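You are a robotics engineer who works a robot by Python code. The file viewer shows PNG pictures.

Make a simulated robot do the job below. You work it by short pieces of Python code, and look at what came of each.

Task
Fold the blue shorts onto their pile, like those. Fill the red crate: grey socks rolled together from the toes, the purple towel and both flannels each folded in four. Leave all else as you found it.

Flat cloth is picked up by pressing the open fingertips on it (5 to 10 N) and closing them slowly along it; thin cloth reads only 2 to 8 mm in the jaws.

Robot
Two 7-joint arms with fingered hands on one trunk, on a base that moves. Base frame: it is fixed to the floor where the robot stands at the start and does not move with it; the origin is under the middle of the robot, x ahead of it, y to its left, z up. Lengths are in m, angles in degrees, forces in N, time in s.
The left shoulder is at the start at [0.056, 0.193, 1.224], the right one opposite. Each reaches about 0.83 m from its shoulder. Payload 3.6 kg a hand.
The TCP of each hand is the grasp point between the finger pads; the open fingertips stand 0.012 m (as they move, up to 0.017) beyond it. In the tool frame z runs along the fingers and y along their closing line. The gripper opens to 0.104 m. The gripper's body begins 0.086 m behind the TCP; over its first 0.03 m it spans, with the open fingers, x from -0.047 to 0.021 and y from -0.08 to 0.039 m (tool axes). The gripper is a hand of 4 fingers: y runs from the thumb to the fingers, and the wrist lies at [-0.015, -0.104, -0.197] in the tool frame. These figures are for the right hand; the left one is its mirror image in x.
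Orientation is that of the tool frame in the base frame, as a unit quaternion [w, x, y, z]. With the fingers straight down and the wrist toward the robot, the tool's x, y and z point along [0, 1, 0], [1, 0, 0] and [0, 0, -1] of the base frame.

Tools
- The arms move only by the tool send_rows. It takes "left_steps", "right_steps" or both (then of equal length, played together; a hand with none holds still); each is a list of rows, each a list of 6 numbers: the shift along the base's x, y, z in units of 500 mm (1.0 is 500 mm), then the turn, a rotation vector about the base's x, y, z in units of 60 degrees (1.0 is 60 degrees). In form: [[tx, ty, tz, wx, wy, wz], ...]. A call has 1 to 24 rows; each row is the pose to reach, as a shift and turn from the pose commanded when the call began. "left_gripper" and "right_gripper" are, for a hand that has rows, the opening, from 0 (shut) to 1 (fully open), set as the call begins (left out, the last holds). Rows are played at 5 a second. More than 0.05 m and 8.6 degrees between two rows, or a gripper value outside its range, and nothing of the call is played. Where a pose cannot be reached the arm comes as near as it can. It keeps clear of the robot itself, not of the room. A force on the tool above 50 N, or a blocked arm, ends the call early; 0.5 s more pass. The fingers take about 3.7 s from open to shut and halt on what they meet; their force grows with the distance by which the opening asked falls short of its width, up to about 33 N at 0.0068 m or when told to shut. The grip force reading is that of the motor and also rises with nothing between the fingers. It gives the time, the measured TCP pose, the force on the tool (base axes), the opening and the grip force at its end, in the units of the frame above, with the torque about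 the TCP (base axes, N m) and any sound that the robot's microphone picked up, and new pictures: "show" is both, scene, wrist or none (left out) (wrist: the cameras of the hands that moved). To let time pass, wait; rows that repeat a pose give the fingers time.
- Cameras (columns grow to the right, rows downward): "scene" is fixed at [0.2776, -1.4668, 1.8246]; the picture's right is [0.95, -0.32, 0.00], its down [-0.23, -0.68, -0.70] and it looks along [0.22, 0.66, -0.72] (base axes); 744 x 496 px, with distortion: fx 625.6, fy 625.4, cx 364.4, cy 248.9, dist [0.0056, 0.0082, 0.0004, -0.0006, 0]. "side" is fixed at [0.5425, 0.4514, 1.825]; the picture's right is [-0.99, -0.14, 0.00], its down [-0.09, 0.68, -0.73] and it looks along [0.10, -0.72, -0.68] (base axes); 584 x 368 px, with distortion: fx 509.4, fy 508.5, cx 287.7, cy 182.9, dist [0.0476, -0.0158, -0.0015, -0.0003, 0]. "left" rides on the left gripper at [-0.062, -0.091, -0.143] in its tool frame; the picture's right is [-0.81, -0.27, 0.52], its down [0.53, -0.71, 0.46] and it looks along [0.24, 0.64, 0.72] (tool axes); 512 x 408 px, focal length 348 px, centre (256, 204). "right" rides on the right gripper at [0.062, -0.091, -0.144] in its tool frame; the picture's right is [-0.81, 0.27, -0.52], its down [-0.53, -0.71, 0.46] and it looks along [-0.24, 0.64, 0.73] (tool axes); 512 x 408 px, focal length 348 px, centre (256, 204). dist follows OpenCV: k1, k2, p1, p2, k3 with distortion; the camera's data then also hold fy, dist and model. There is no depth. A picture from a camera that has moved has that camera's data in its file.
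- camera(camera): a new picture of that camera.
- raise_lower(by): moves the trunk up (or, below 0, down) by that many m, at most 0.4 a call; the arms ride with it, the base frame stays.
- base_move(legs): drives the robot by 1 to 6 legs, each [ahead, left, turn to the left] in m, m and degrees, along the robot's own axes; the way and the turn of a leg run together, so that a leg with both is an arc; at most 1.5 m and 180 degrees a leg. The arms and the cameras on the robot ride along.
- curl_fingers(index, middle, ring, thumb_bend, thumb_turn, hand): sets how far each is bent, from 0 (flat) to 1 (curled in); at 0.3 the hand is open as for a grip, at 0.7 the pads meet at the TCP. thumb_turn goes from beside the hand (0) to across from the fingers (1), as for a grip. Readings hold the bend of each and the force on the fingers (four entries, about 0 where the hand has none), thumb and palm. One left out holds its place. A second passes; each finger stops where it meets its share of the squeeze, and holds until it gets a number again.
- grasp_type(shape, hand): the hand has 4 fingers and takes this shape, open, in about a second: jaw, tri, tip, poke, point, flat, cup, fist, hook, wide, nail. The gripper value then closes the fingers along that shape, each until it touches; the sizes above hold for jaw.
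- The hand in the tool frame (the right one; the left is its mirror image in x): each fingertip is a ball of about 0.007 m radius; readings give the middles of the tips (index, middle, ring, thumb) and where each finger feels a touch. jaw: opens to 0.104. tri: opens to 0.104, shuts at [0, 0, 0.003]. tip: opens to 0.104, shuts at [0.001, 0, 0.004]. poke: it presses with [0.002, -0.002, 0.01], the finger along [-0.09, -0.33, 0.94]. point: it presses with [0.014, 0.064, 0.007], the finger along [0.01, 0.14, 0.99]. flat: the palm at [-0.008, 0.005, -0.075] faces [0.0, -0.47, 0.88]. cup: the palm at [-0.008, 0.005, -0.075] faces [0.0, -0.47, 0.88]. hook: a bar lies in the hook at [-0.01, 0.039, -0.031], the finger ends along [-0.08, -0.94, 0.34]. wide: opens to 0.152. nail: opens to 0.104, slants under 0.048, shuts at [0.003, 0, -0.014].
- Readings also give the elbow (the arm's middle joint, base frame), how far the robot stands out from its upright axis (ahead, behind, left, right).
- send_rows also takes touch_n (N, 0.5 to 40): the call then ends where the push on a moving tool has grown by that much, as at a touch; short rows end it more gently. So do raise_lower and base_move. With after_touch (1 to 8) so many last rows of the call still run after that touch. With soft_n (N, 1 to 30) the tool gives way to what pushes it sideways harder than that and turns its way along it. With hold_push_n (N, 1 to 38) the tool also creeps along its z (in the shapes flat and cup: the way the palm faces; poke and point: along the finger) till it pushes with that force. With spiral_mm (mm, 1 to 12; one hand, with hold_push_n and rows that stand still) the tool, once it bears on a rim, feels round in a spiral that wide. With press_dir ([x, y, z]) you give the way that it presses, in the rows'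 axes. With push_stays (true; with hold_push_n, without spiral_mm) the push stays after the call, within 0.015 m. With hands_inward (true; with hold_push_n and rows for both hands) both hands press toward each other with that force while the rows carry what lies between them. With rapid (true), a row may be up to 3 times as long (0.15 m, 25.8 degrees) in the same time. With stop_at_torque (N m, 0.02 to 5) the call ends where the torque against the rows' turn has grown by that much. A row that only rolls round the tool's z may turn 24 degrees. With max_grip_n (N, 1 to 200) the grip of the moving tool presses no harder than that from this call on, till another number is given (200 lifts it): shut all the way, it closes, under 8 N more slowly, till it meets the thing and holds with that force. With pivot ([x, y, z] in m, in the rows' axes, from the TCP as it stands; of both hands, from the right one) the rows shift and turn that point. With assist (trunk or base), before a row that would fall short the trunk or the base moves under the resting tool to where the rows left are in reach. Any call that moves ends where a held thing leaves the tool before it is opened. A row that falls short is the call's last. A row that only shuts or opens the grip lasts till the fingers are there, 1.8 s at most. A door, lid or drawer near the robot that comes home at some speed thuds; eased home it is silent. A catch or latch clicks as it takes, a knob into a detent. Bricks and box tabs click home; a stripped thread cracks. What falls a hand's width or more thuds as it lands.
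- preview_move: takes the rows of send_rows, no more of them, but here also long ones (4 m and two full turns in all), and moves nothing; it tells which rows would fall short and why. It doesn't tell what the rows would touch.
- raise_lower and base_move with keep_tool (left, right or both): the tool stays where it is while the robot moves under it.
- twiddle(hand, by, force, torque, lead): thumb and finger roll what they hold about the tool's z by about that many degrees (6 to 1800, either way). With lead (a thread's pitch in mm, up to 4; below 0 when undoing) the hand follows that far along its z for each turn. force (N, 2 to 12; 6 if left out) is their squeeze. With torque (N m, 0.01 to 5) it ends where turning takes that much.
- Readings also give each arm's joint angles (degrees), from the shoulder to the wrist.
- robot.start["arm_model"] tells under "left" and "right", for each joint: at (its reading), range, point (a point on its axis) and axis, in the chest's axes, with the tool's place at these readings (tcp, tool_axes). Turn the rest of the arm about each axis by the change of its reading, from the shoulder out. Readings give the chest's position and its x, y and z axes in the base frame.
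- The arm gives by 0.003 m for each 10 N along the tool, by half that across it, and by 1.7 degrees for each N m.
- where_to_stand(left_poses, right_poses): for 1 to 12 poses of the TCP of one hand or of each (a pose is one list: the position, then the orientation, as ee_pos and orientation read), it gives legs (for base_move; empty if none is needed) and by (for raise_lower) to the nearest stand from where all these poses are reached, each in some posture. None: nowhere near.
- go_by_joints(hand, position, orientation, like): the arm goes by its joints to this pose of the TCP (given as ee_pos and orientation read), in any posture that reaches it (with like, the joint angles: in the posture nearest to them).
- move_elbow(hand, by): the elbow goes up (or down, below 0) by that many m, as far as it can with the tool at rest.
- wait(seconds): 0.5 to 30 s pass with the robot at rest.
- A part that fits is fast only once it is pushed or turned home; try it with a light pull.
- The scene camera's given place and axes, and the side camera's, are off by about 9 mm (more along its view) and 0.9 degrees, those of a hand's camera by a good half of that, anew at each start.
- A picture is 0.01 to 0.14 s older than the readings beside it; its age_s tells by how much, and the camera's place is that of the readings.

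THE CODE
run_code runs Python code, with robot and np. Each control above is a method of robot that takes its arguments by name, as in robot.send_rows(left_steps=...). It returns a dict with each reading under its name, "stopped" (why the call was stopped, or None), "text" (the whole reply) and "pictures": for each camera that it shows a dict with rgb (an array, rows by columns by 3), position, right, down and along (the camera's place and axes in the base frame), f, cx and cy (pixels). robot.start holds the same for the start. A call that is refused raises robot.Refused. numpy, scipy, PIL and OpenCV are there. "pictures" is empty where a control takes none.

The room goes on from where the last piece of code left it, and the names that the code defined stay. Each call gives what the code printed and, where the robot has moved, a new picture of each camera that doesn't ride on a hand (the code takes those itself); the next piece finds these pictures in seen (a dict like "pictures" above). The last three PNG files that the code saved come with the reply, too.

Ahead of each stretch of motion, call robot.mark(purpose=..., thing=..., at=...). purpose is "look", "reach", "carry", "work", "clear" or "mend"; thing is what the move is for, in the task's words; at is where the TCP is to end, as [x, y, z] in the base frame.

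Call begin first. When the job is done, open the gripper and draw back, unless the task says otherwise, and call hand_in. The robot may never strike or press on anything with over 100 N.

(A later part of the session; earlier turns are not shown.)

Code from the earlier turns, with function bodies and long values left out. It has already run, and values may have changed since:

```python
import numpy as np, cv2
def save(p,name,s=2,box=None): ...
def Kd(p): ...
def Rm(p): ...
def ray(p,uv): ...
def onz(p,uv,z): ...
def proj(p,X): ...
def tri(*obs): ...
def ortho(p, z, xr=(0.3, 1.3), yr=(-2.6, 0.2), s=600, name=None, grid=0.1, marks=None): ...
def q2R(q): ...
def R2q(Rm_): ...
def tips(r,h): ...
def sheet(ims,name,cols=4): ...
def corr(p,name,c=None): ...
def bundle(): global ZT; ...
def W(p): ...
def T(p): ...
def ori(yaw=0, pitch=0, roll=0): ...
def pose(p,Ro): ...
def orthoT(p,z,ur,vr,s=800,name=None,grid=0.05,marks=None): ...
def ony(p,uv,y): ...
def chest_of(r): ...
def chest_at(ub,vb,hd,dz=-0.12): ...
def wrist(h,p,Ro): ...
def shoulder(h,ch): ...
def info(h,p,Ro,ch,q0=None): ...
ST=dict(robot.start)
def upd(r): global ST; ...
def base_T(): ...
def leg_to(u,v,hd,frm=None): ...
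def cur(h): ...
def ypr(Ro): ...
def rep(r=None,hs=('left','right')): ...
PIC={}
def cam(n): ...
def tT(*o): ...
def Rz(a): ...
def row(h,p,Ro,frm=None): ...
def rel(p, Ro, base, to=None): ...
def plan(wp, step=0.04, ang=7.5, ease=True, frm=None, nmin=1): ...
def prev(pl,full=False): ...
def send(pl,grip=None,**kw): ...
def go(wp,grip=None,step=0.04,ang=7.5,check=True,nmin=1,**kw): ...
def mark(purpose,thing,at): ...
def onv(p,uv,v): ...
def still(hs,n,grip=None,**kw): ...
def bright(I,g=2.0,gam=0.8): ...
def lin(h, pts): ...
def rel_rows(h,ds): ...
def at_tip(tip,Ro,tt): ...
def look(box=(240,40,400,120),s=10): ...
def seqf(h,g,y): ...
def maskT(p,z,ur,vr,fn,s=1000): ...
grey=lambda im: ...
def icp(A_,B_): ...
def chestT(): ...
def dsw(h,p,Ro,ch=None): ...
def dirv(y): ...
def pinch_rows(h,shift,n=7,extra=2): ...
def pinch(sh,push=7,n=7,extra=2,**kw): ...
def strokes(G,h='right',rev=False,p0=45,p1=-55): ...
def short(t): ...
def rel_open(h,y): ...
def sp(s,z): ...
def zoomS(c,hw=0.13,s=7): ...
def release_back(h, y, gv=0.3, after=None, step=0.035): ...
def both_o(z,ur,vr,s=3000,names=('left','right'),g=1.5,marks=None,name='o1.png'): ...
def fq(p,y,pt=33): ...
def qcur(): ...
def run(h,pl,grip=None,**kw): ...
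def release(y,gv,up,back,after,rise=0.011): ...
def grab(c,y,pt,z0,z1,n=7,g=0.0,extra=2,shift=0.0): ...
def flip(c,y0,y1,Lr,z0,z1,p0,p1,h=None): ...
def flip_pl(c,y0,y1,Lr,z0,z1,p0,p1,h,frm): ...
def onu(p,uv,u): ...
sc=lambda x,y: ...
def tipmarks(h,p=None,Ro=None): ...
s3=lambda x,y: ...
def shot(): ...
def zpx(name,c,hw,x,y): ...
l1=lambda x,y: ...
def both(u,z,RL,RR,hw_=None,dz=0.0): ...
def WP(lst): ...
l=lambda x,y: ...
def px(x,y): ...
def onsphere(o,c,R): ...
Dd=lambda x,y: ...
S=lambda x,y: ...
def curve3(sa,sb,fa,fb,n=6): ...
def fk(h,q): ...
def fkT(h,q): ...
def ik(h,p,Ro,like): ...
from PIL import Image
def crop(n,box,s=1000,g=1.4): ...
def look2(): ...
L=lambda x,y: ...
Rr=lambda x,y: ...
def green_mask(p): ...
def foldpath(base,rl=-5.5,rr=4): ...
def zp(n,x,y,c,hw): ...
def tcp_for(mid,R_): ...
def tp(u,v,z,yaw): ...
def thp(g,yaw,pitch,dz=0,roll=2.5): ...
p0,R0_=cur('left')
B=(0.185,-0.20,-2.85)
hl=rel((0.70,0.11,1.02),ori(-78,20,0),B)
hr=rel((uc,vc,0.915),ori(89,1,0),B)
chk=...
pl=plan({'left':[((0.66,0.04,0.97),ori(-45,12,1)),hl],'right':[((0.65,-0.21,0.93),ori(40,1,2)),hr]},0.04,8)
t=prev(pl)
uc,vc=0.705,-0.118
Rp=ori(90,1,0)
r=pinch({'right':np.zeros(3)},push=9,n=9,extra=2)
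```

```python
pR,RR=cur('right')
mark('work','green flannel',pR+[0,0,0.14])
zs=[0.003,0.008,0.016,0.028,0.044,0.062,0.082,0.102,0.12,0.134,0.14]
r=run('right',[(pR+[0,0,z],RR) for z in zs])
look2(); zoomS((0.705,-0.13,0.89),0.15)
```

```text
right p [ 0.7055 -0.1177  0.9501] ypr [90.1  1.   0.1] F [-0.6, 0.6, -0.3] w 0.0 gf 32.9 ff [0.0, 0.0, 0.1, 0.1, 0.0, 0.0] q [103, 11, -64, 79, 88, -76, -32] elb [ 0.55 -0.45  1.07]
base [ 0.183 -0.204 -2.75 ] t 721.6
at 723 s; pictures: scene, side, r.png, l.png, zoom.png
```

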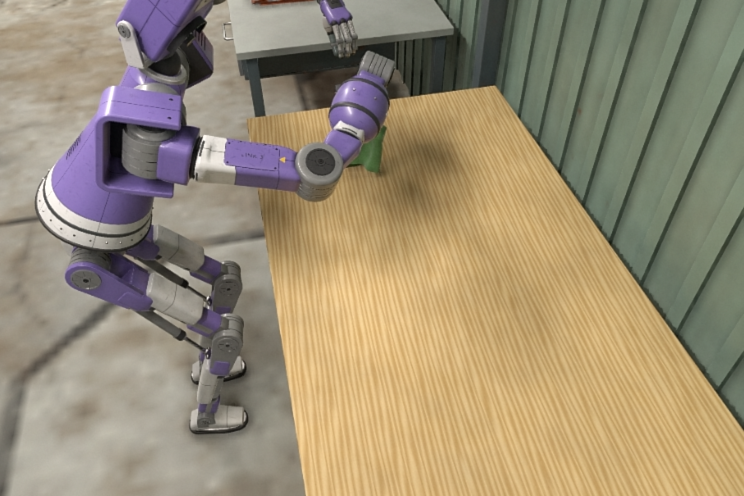

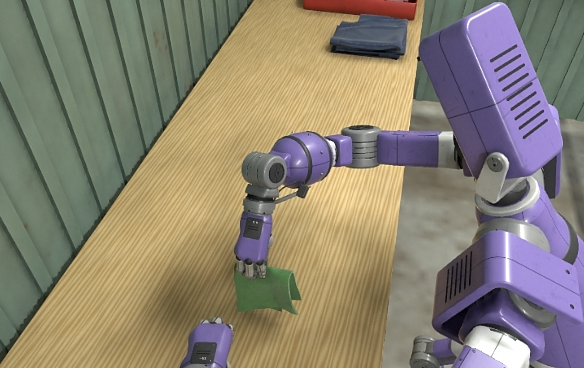

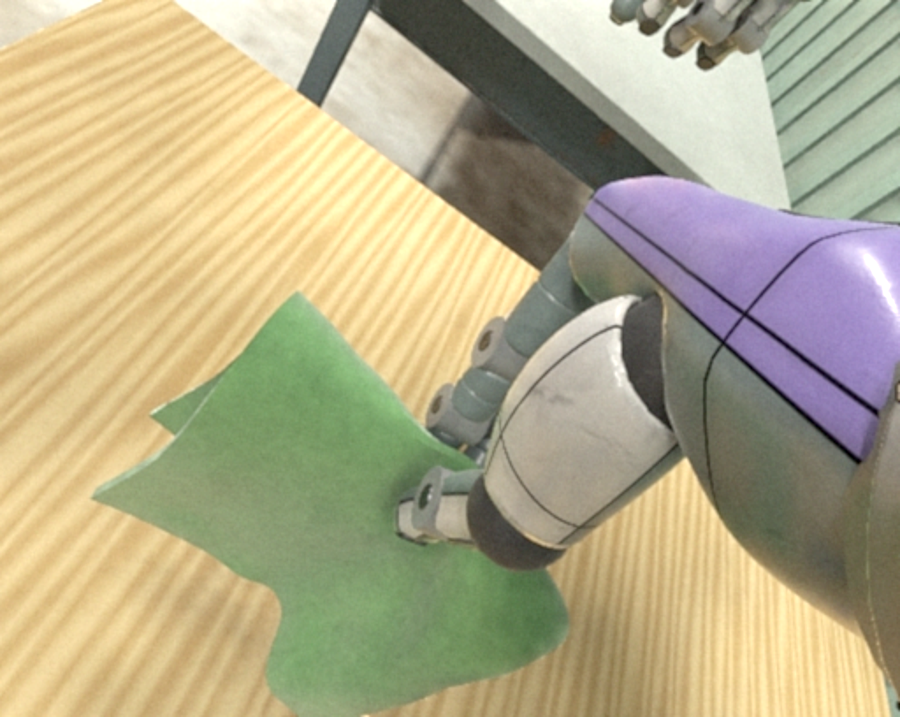

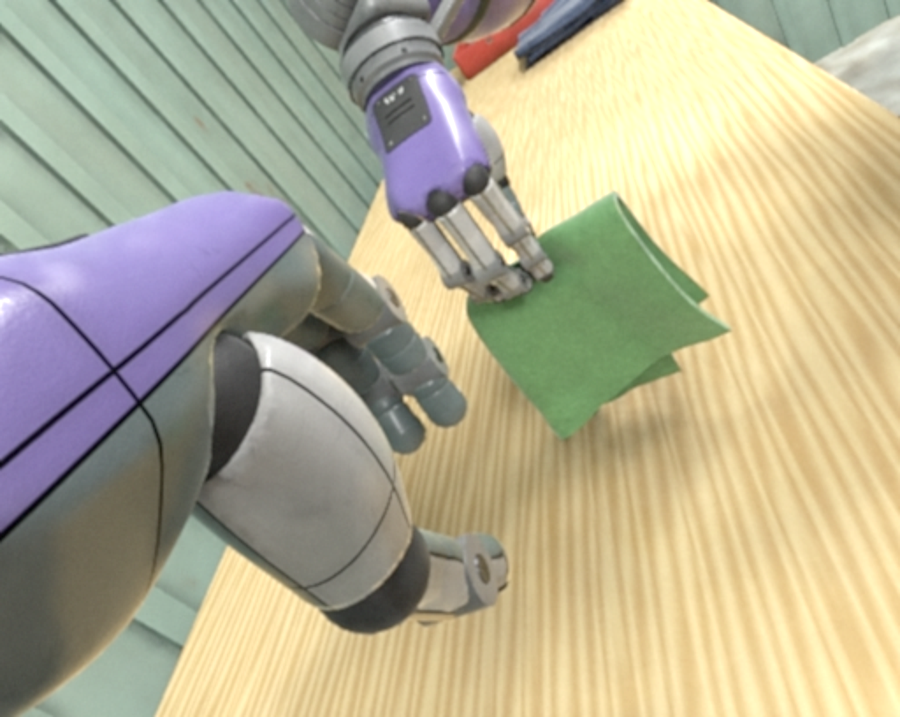

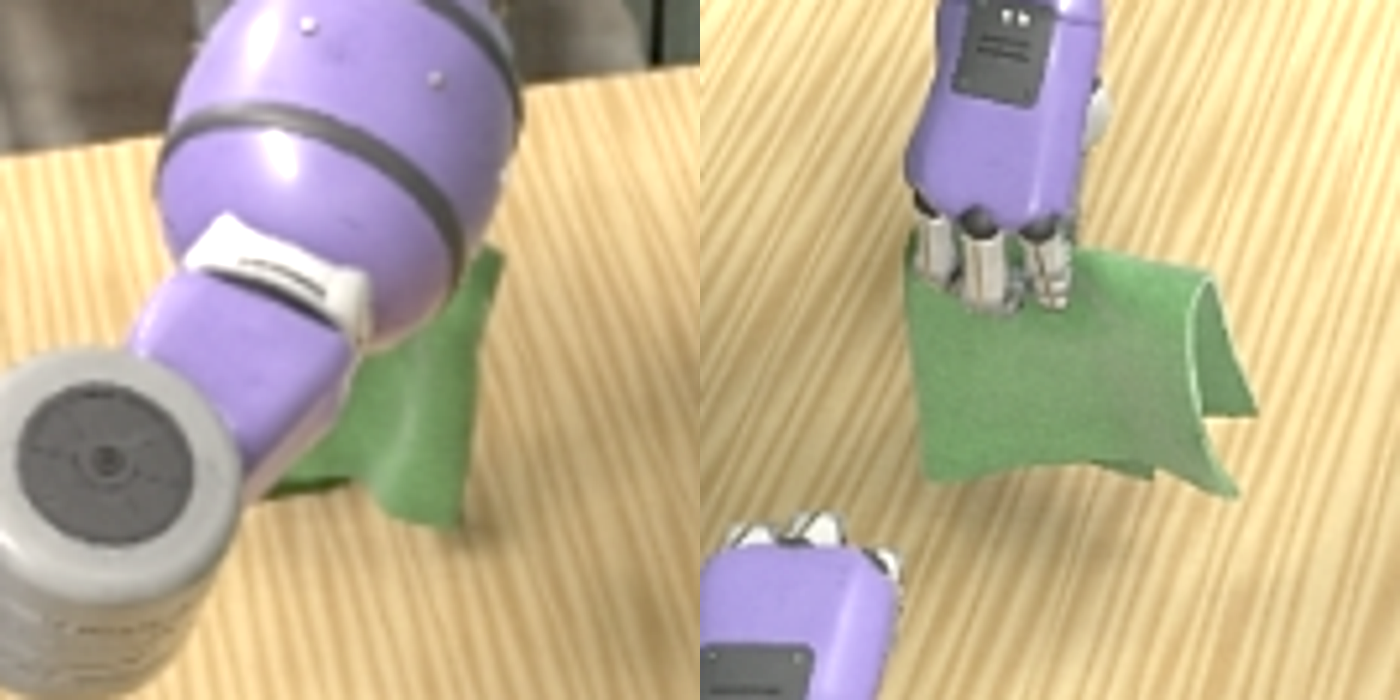

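```python
c=(0.705,-0.13,0.89)
print('low corner',tT((PIC['left'],px(565,437)),zpx('side',c,0.15,230,480)))
print('finger-side corner',tT((PIC['left'],px(730,329)),zpx('side',c,0.15,540,497)))
print('thumb-side corner',tT((PIC['right'],px(92,497)),zpx('side',c,0.15,557,415)))
B=(-0.04,-1.52,-2.75)
hr=rel((0.43,-1.785,1.04),ori(0,-4,0),B); hl=rel((0.50,-1.34,1.07),ori(-78,20,0),B)
print(hr[0],hl[0],dsw('right',*hr))
lay=[(0.42,0.99,-9),(0.42,0.968,-12),(0.45,0.954,-10),(0.50,0.933,-10),(0.545,0.892,-11),(0.58,0.854,-13),(0.612,0.836,-14),(0.646,0.88,-1)]
chk={'right':[hr]+[rel((u,-1.785,z),ori(0,pt,0),B) for u,z,pt in lay]}; chk['left']=[hl]*len(chk['right'])
t=prev(plan(chk,0.045,8.5)); print(t)
q=np.array(ST['right_joint angles'])
for p_,R_ in plan({'right':chk['right']},0.045,8.5)['right']:
    q=ik('right',p_,R_,q); e,_=rel(fkT('right',q)[2][3],np.eye(3),base_T(),B); print(e.round(2)[:2],end='')
```

```text
low corner (array([ 0.7534, -0.0987,  0.8272]), [[-0.4, 0.3], [0.3, -0.0]])
finger-side corner (array([ 0.6192, -0.1051,  0.8532]), [[-0.0, 0.0], [0.0, 0.0]])
thumb-side corner (array([ 0.6215, -0.1441,  0.8558]), [[-1.3, -0.3], [-0.3, 0.0]])
[ 0.6532 -0.4695  1.04  ] [ 0.7232 -0.0245  1.07  ] 0.33856590172603823
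every row is in reach
[ 0.32 -1.78][ 0.31 -1.82][ 0.3  -1.85][ 0.28 -1.88][ 0.26 -1.91][ 0.24 -1.94][ 0.22 -1.96][ 0.2  -1.97][ 0.18 -1.98][ 0.17 -1.99][ 0.16 -2.  ][ 0.16 -2.  ][ 0.16 -2.  ][ 0.16 -2.  ][ 0.17 -1.99][ 0.2  -1.97][ 0.22 -1.95][ 0.24 -1.93][ 0.26 -1.91][ 0.28 -1.88][ 0.27 -1.89][ 0.27 -1.89]
at 723 s; pictures: scene, side
```

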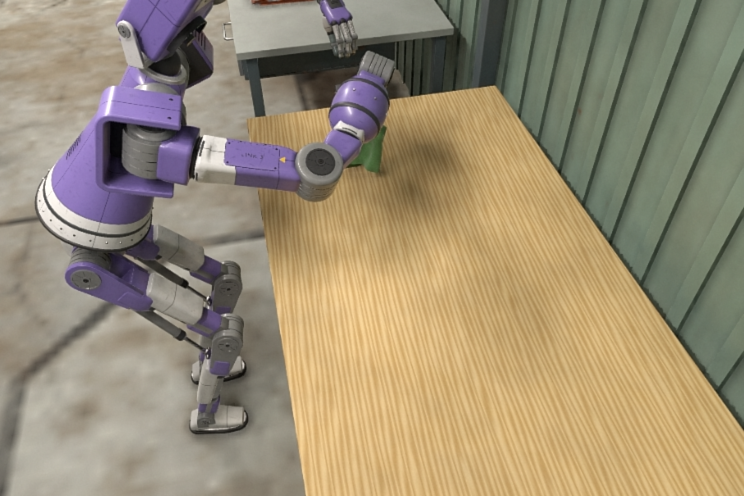

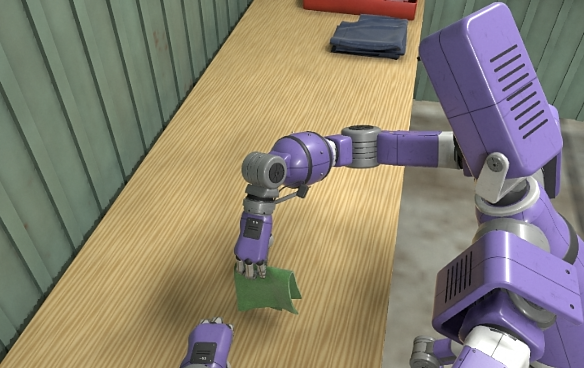

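```python
mark('carry','green flannel',(0.612,-1.79,0.836))
hr=rel((0.425,-1.79,1.04),ori(5,-4,0),B)
pl=plan({'right':[((0.69,-0.22,1.02),ori(62,0,0)),hr],'left':[((0.705,0.08,1.04),ori(-78,20,0)),hl]},0.035,7)
t=prev(pl); assert 'every row' in t,t
r=send(pl); rep(r); assert not r['stopped']
assert ST['right_gripper_force']>25
r=upd(robot.base_move(legs=[leg_to(*B)])); rep(r)
print([l for l in r['text'].split('\n') if 'lean' in l or 'stands' in l or 'stop' in l])
look2()
```

```text
left p [ 0.7227 -0.0249  1.0697] ypr [-77.8  19.9  -0.1] F [0.0, 0.6, -0.1] w 0.0371 gf 0.1 ff [0.0, 0.1, 0.1, 0.1, 0.1, 0.0] q [-33, 117, 66, 90, 152, -58, -66] elb [0.43 0.24 1.21]
right p [ 0.6476 -0.4746  1.0396] ypr [ 4.8 -4.2 -0.1] F [-0.8, 0.4, -0.1] w 0.0 gf 33.2 ff [0.1, 0.1, 0.0, 0.0, 0.0, 0.1] q [104, 68, -52, 123, 75, -90, 42] elb [ 0.37 -0.69  1.13]
base [ 0.183 -0.204 -2.75 ] t 726.6 
left p [ 0.5061 -1.3547  1.0697] ypr [-77.2  20.   -0.1] F [0.2, 0.5, 0.4] w 0.0371 gf 0.0 ff [0.0, 0.1, 0.1, 0.0, 0.0, 0.0] q [-33, 117, 66, 90, 152, -59, -66] elb [ 0.21 -1.09  1.21]
right p [ 0.4346 -1.8055  1.0397] ypr [ 5.3 -4.1 -0.1] F [-0.5, 0.4, -0.3] w 0.0 gf 33.0 ff [0.1, 0.0, 0.0, 0.0, 0.1, 0.1] q [104, 68, -52, 123, 75, -90, 42] elb [ 0.16 -2.02  1.13]
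base [-0.027 -1.543 -2.35 ] t 738.7 
['stands out: [0.58, 0.26, 0.53, 0.55]', 'stops so far: 2']
at 739 s; pictures: scene, side, r.png, l.png
```

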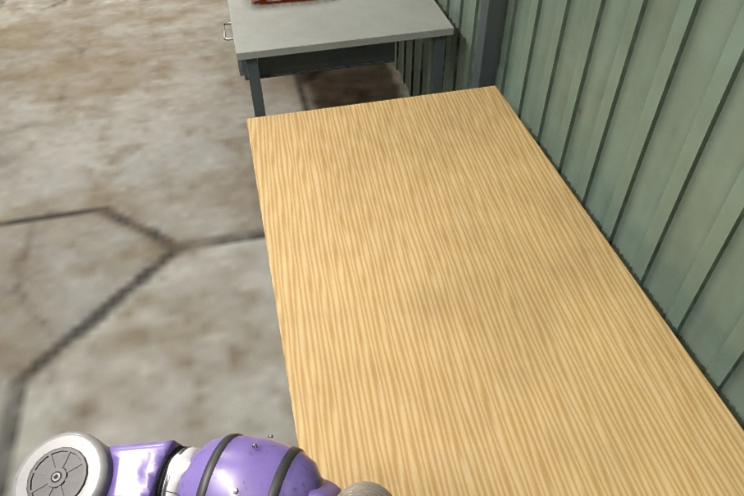

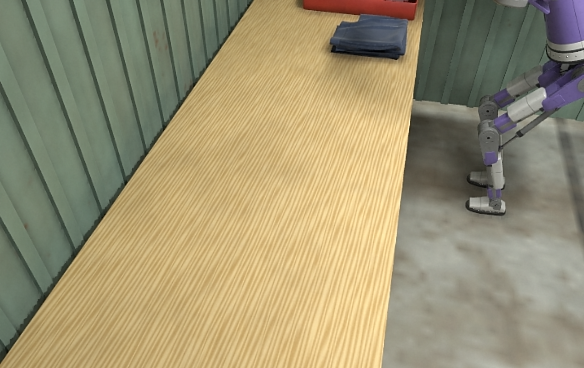

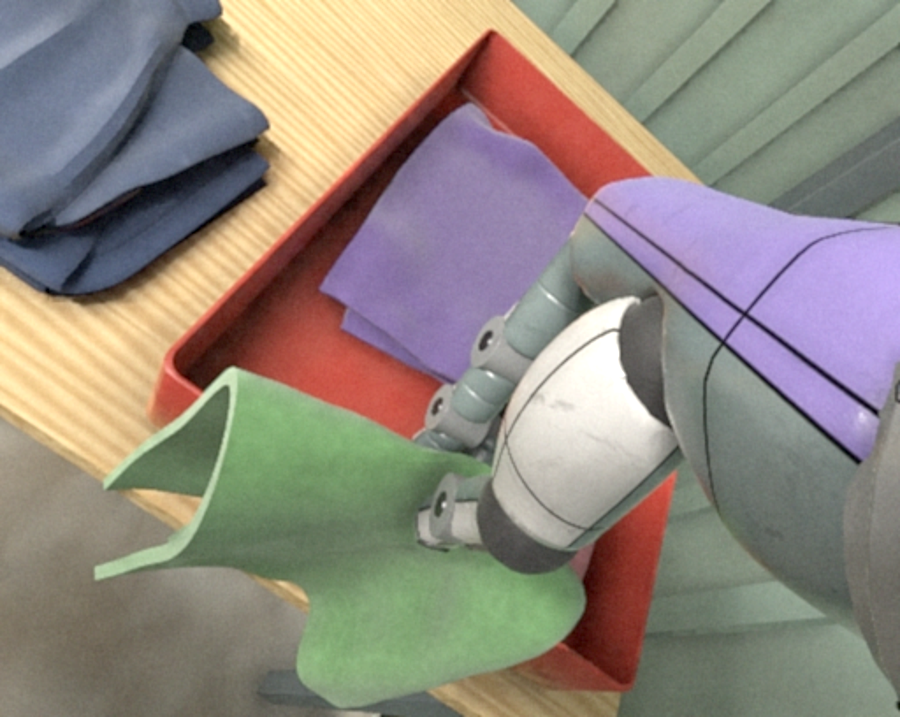

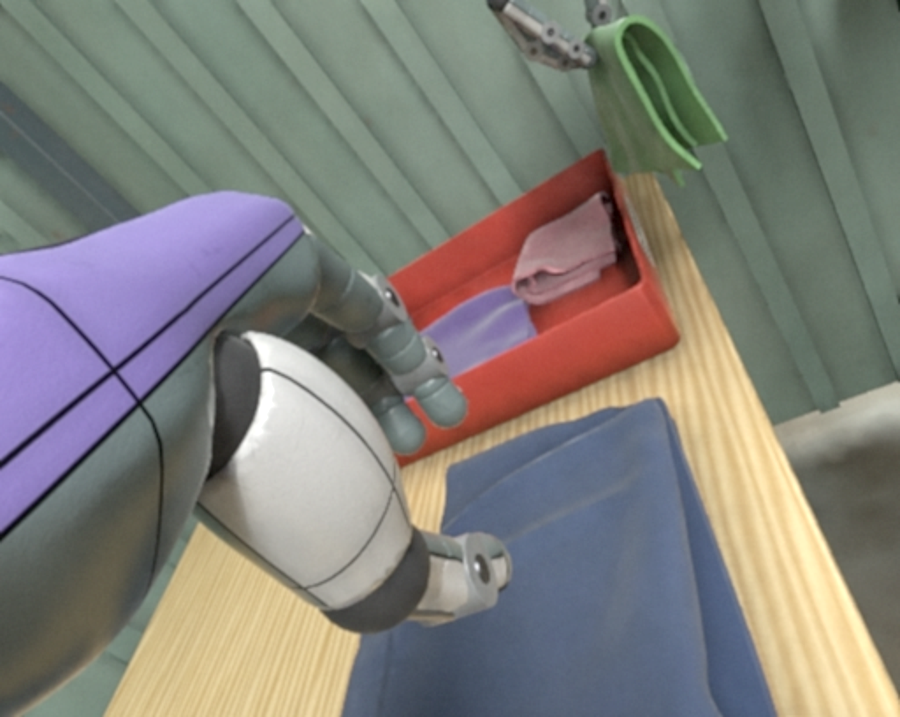

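```python
pl_,pr=PIC['left'],PIC['right']
print('F corner',tT((pr,px(104,486)),(pl_,px(702,168))))
print('T corner',tT((pr,px(96,575)),(pl_,px(727,139))))
print('top',tT((pr,px(233,369)),(pl_,px(635,17))))
print('FR',[onv(pl_,px(615,174),vv).round(3).tolist() for vv in (-1.84,-1.86)], 'inner',[onv(pl_,px(682,187),vv).round(3).tolist() for vv in (-1.74,-1.76)])
print('rim L',T(onz(pr,px(172,362),0.881)).round(3),T(onz(pr,px(492,34),0.881)).round(3))
bright(orthoT(pr,0.806,(0.44,0.74),(-1.90,-1.66),2500,grid=0.02),1.3).save('o1.png')
```

```text
F corner (array([ 0.3985, -1.7255,  0.9365]), [[-2.4, 2.1], [-1.4, 0.4]])
T corner (array([ 0.3728, -1.7437,  0.939 ]), [[-2.4, 2.3], [-1.3, 0.5]])
top (array([ 0.399 , -1.7423,  1.0613]), [[-13.7, 12.7], [-5.7, 0.8]])
FR [[0.464, -1.84, 0.921], [0.465, -1.86, 0.912]] inner [[0.416, -1.74, 0.923], [0.416, -1.76, 0.913]]
rim L [ 0.48  -1.704  0.881] [ 0.954 -1.705  0.881]
at 739 s; pictures: o1.png
```

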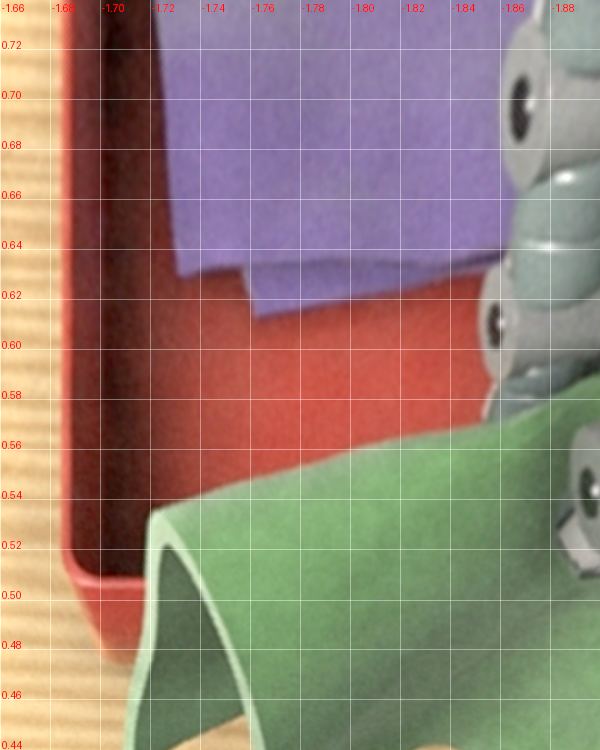

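```python
v0=-1.793
lay=[(0.425,1.0,-10),(0.428,0.974,-12),(0.455,0.957,-11),(0.50,0.936,-10),(0.548,0.895,-11),(0.585,0.857,-13),(0.616,0.838,-14)]
r=go({'right':[((u,v0,z),ori(5,pt,0)) for u,z,pt in lay]},step=0.02,ang=5)
print([l for l in r['text'].split('\n') if 'lean' in l or 'stands' in l or 'stop' in l])
look2()
crop('left',(470,150,720,380),1000,1.3).save('l.png')
both_o(0.815,(0.44,0.74),(-1.93,-1.67),s=2500)
```

```text
right p [ 0.6159 -1.7936  0.8377] ypr [  5.  -14.1   0.2] F [-1.0, 0.6, 0.0] w 0.0 gf 32.4 ff [0.0, 0.1, 0.0, 0.0, 0.0, 0.1] q [97, 34, -64, 63, 61, -71, 18] elb [ 0.29 -1.9   1.05]
base [-0.027 -1.543 -2.35 ] t 743.6 
['stands out: [0.72, 0.26, 0.53, 0.42]', 'stops so far: 2']
at 744 s; pictures: scene, side, r.png, l.png, o1.png
```

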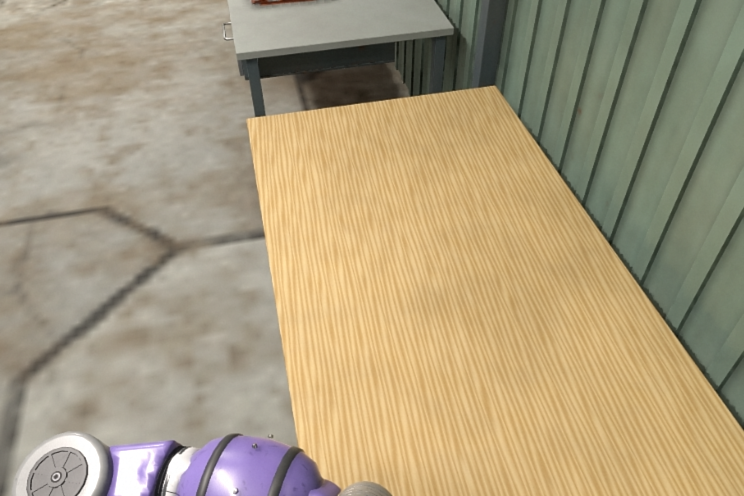

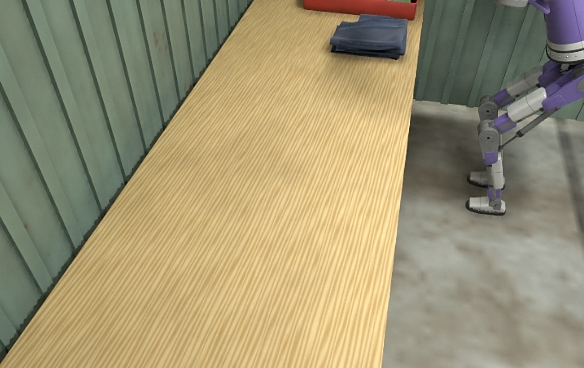

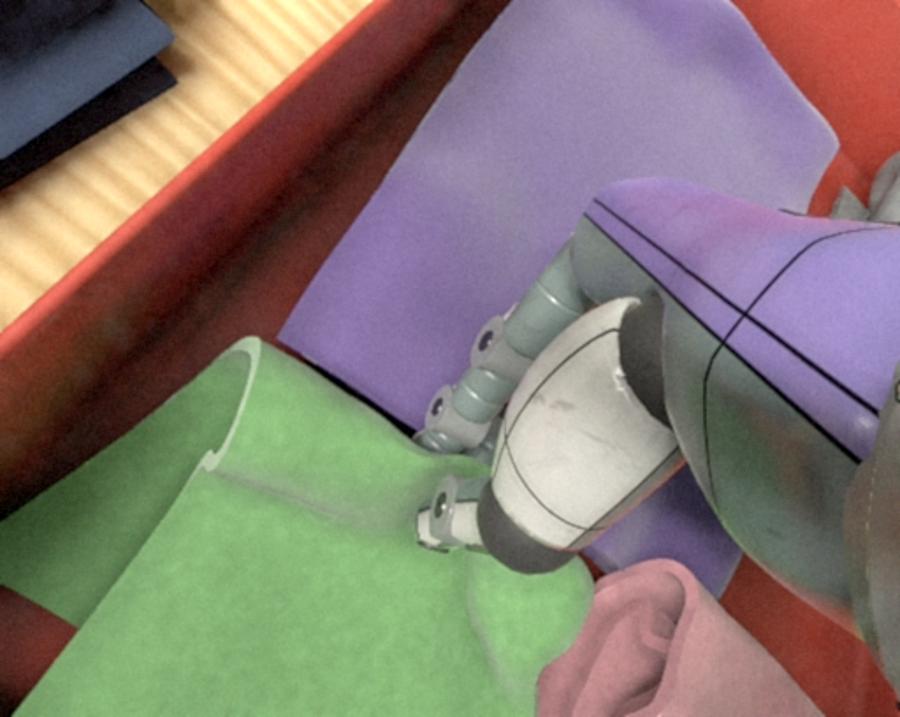

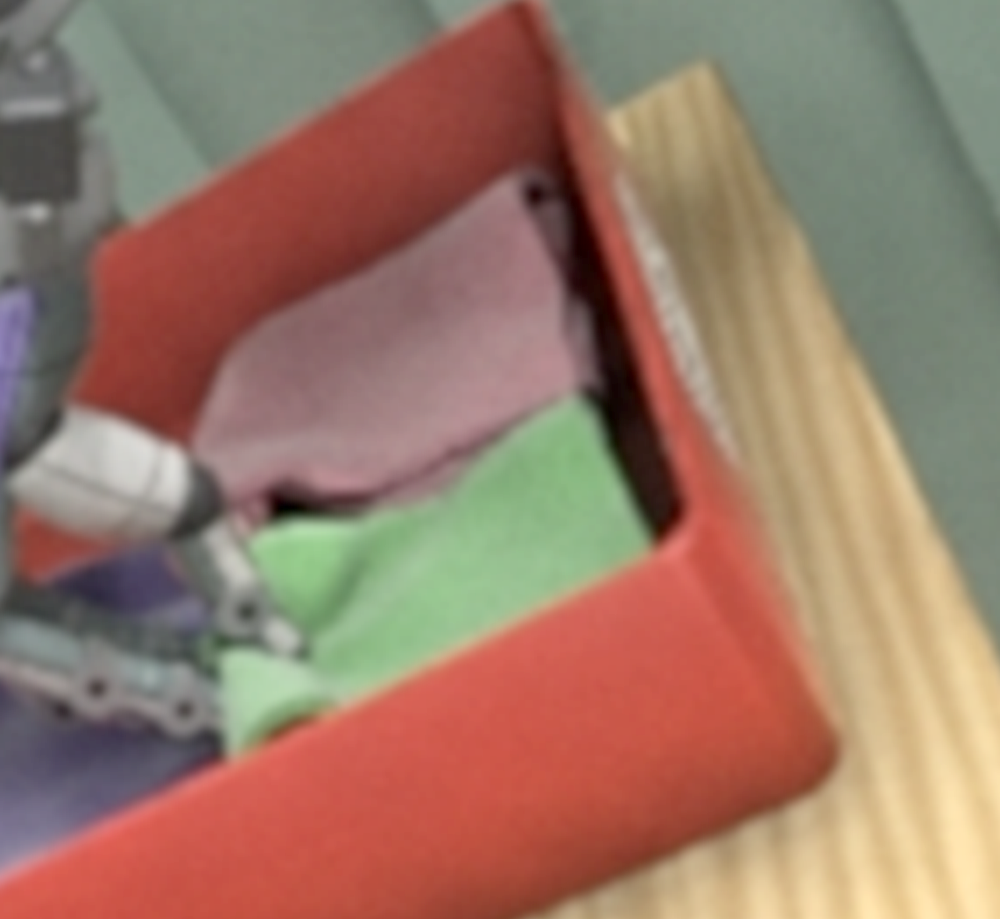

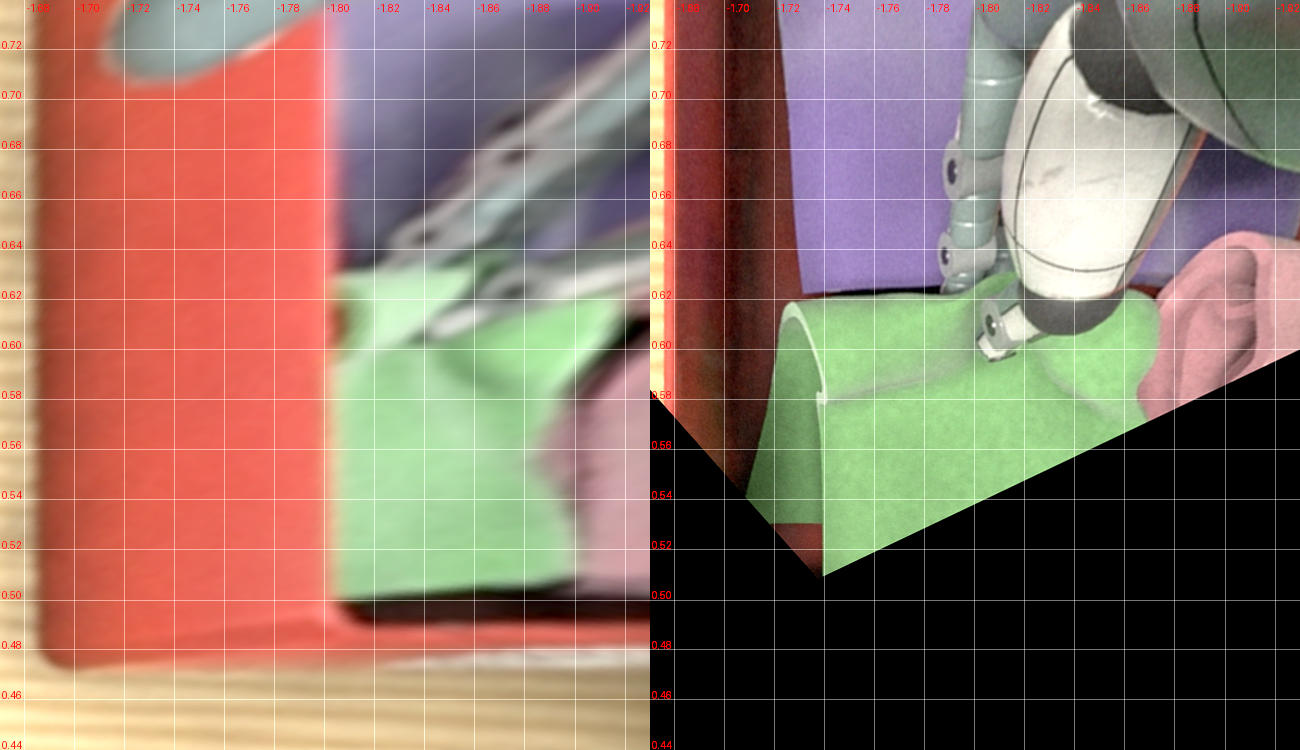

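```python
p0,_=cur('right')
mark('clear','green flannel',p0+[-0.045,-0.005,0.10])
seq=((0,.002,-14),(.001,.004,-13),(.003,.005,-12),(.008,.006,-10),(.016,.008,-8),(.026,.012,-6),(.034,.022,-4),(.036,.038,-2),(.028,.06,0),(.01,.08,-1),(-.015,.093,-3),(-.036,.099,-5),(-.045,.10,-6))
pl=[(p0+[a,-0.005*max(0,b-0.04)/0.06,b],ori(5,c,0)) for a,b,c in seq]
r=run('right',pl,grip=0.35)
look2()
crop('left',(470,150,720,380),1000,1.3).save('l.png')
both_o(0.82,(0.44,0.74),(-1.93,-1.67),s=2500)
```

```text
right p [ 0.5718 -1.7986  0.9384] ypr [ 5.  -5.9 -0.3] F [-0.5, 0.5, 0.3] w 0.0369 gf 0.0 ff [0.0, 0.0, 0.0, 0.0, 0.1, 0.0] q [99, 48, -60, 92, 61, -78, 30] elb [ 0.24 -1.96  1.08]
base [-0.027 -1.543 -2.35 ] t 747.2
at 747 s; pictures: scene, side, r.png, l.png, o1.png
```

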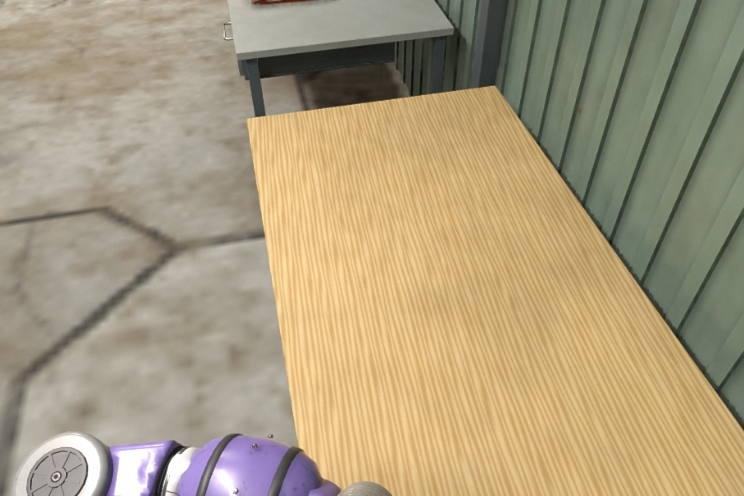

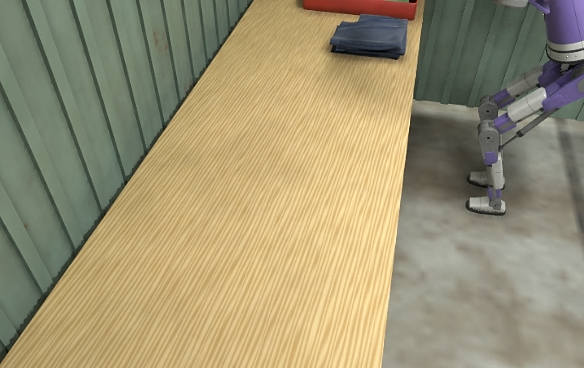

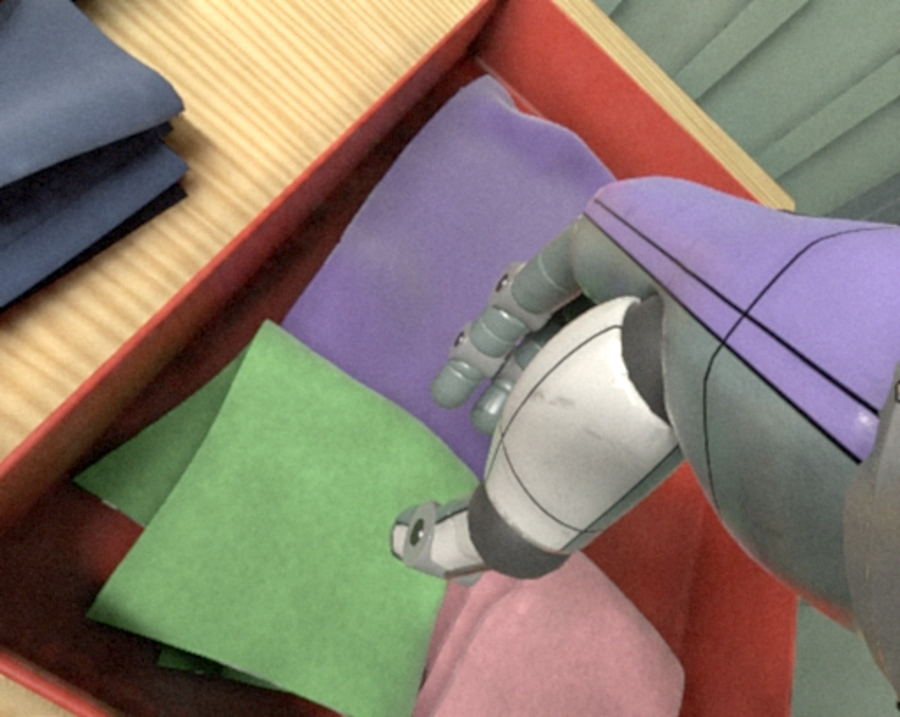

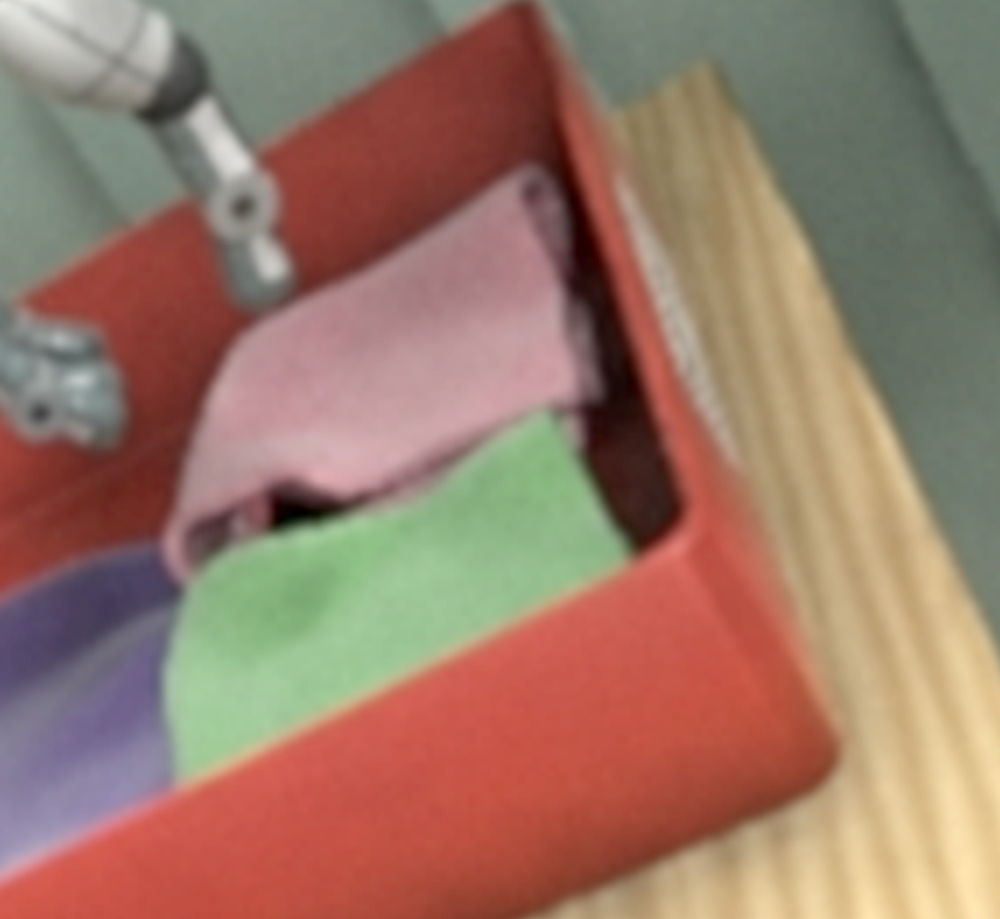

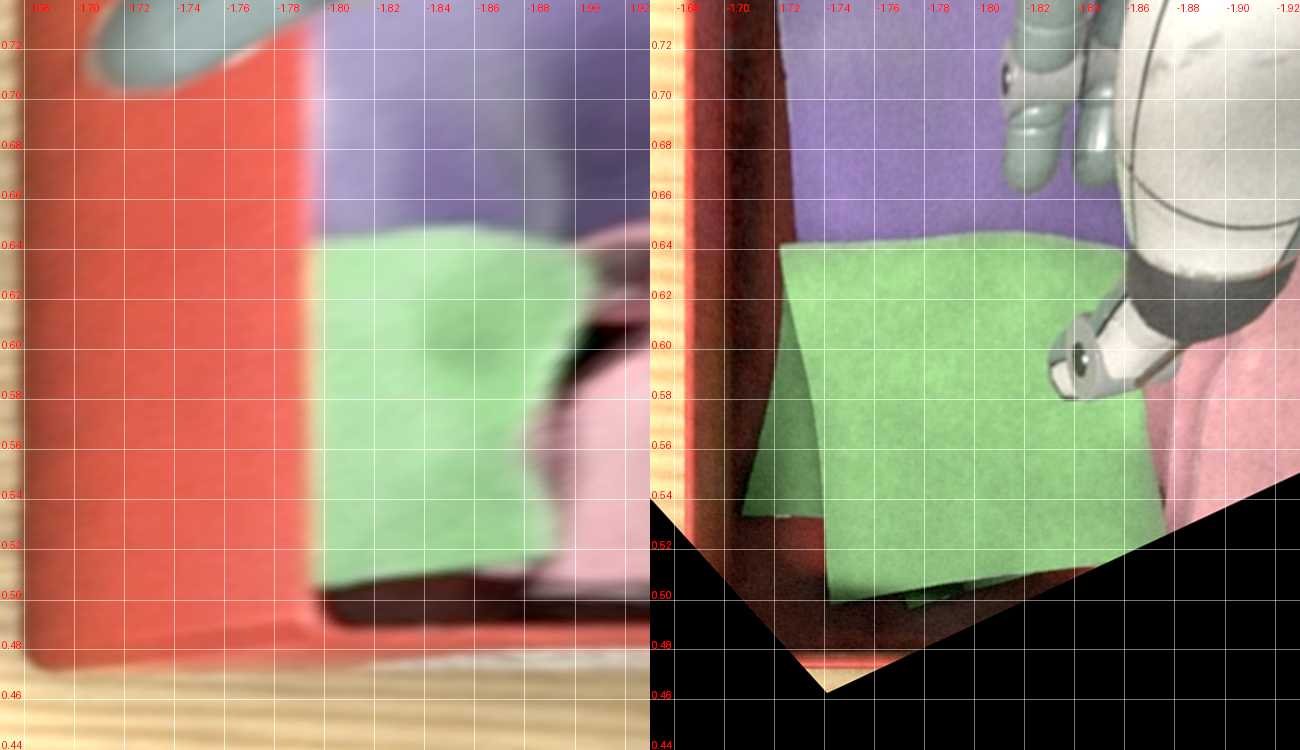

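```python
acc=np.mean([cam('right')['rgb'].astype(float) for _ in range(4)],axis=0)
I=Image.fromarray((255*(acc/255)**0.6).astype(np.uint8)); kk=512/900
I.resize((1200,1140),Image.LANCZOS,box=[40*kk,300*kk,480*kk,408]).save('r.png')
pr=PIC['right']
for nm,(x,y),z in [('bottom outer',(75,481),0.808),('top outer',(88,615),0.822),('inner',(158,665),0.812),('fold left',(268,321),0.835)]:
    print(nm,T(onz(pr,px(x,y),z)).round(3))
```

```text
bottom outer [ 0.536 -1.706  0.808]
top outer [ 0.499 -1.743  0.822]
inner [ 0.497 -1.775  0.812]
fold left [ 0.633 -1.725  0.835]
at 747 s; pictures: r.png
```

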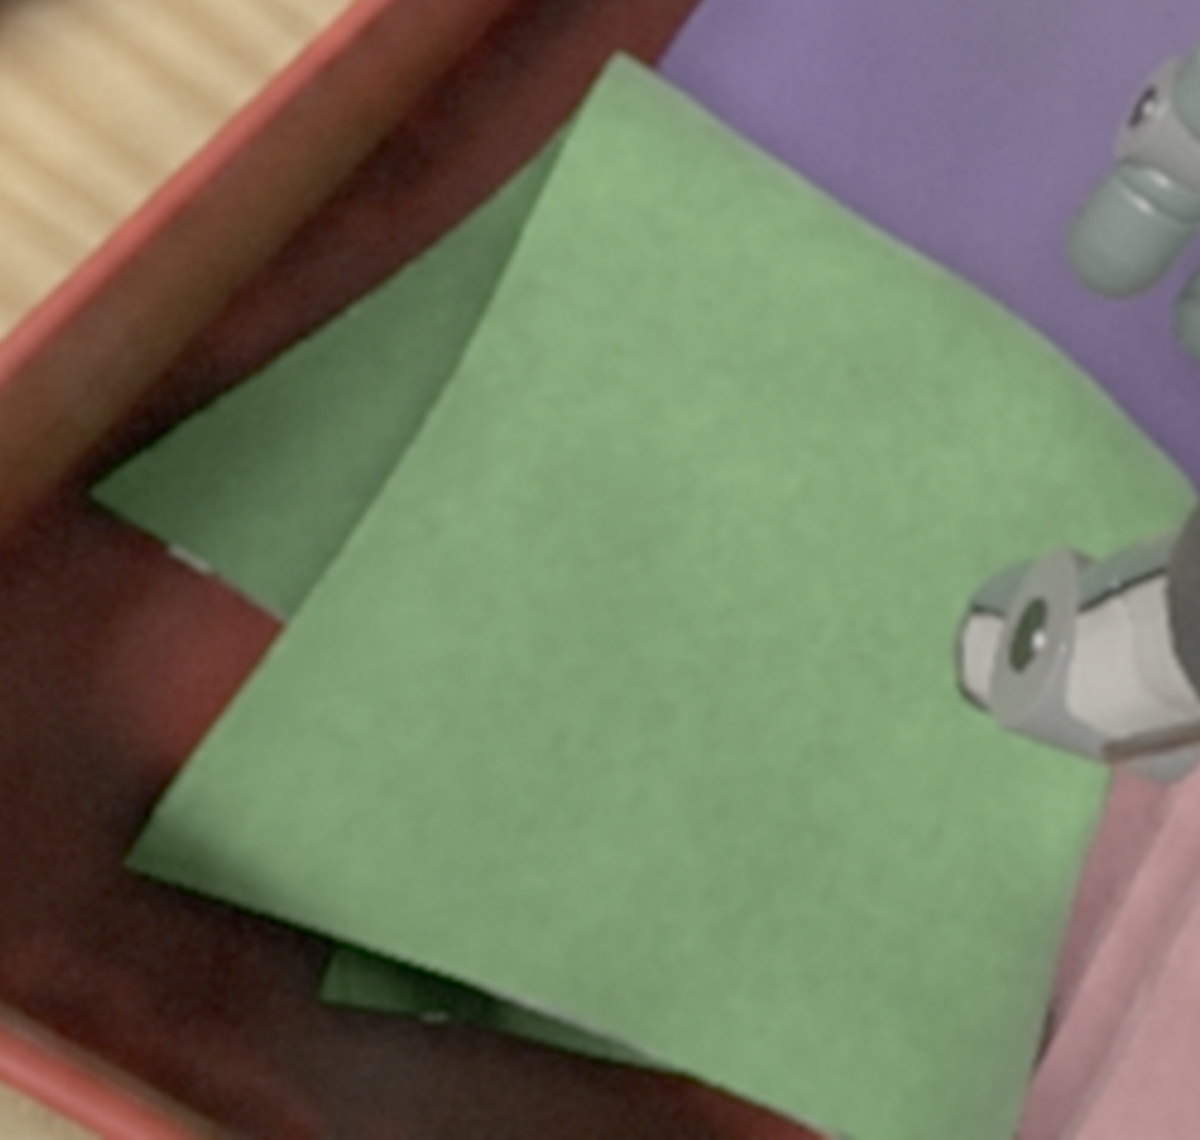

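```python
P1=PIC['right']
ftr=np.array(ST['right_fingertips'])
def rp(u,v,z,yaw,pitch=-12,roll=-2):
    R_=ori(yaw,pitch,roll); return (np.array((u,v,z))-R_@ftr[0],R_)
pa,Ra=rp(0.613,-1.757,0.872,6); print(pa,(pa+ftr@Ra.T).round(4))
mark('mend','green flannel',rp(0.64,-1.75,0.84,-7)[0])
t=prev(plan({'right':[(pa,Ra),rp(0.615,-1.757,0.838,6),rp(0.642,-1.75,0.838,-8),rp(0.64,-1.76,0.90,-8)]},0.02)); print(t)
r=go({'right':[(pa,Ra)]},step=0.025)
look2()
```

```text
[ 0.5902 -1.7653  0.8814] [[ 0.613  -1.757   0.872 ]
 [ 0.6148 -1.7739  0.8725]
 [ 0.6172 -1.7903  0.8768]
 [ 0.5641 -1.7681  0.8836]]
every row is in reach
right p [ 0.5901 -1.7645  0.8813] ypr [  6.  -12.   -1.6] F [-0.8, 0.4, 0.5] w 0.0369 gf 0.0 ff [0.1, 0.1, 0.0, 0.0, 0.0, 0.0] q [99, 39, -65, 80, 59, -77, 28] elb [ 0.28 -1.92  1.07]
base [-0.027 -1.543 -2.35 ] t 748.4
at 748 s; pictures: scene, side, r.png, l.png
```

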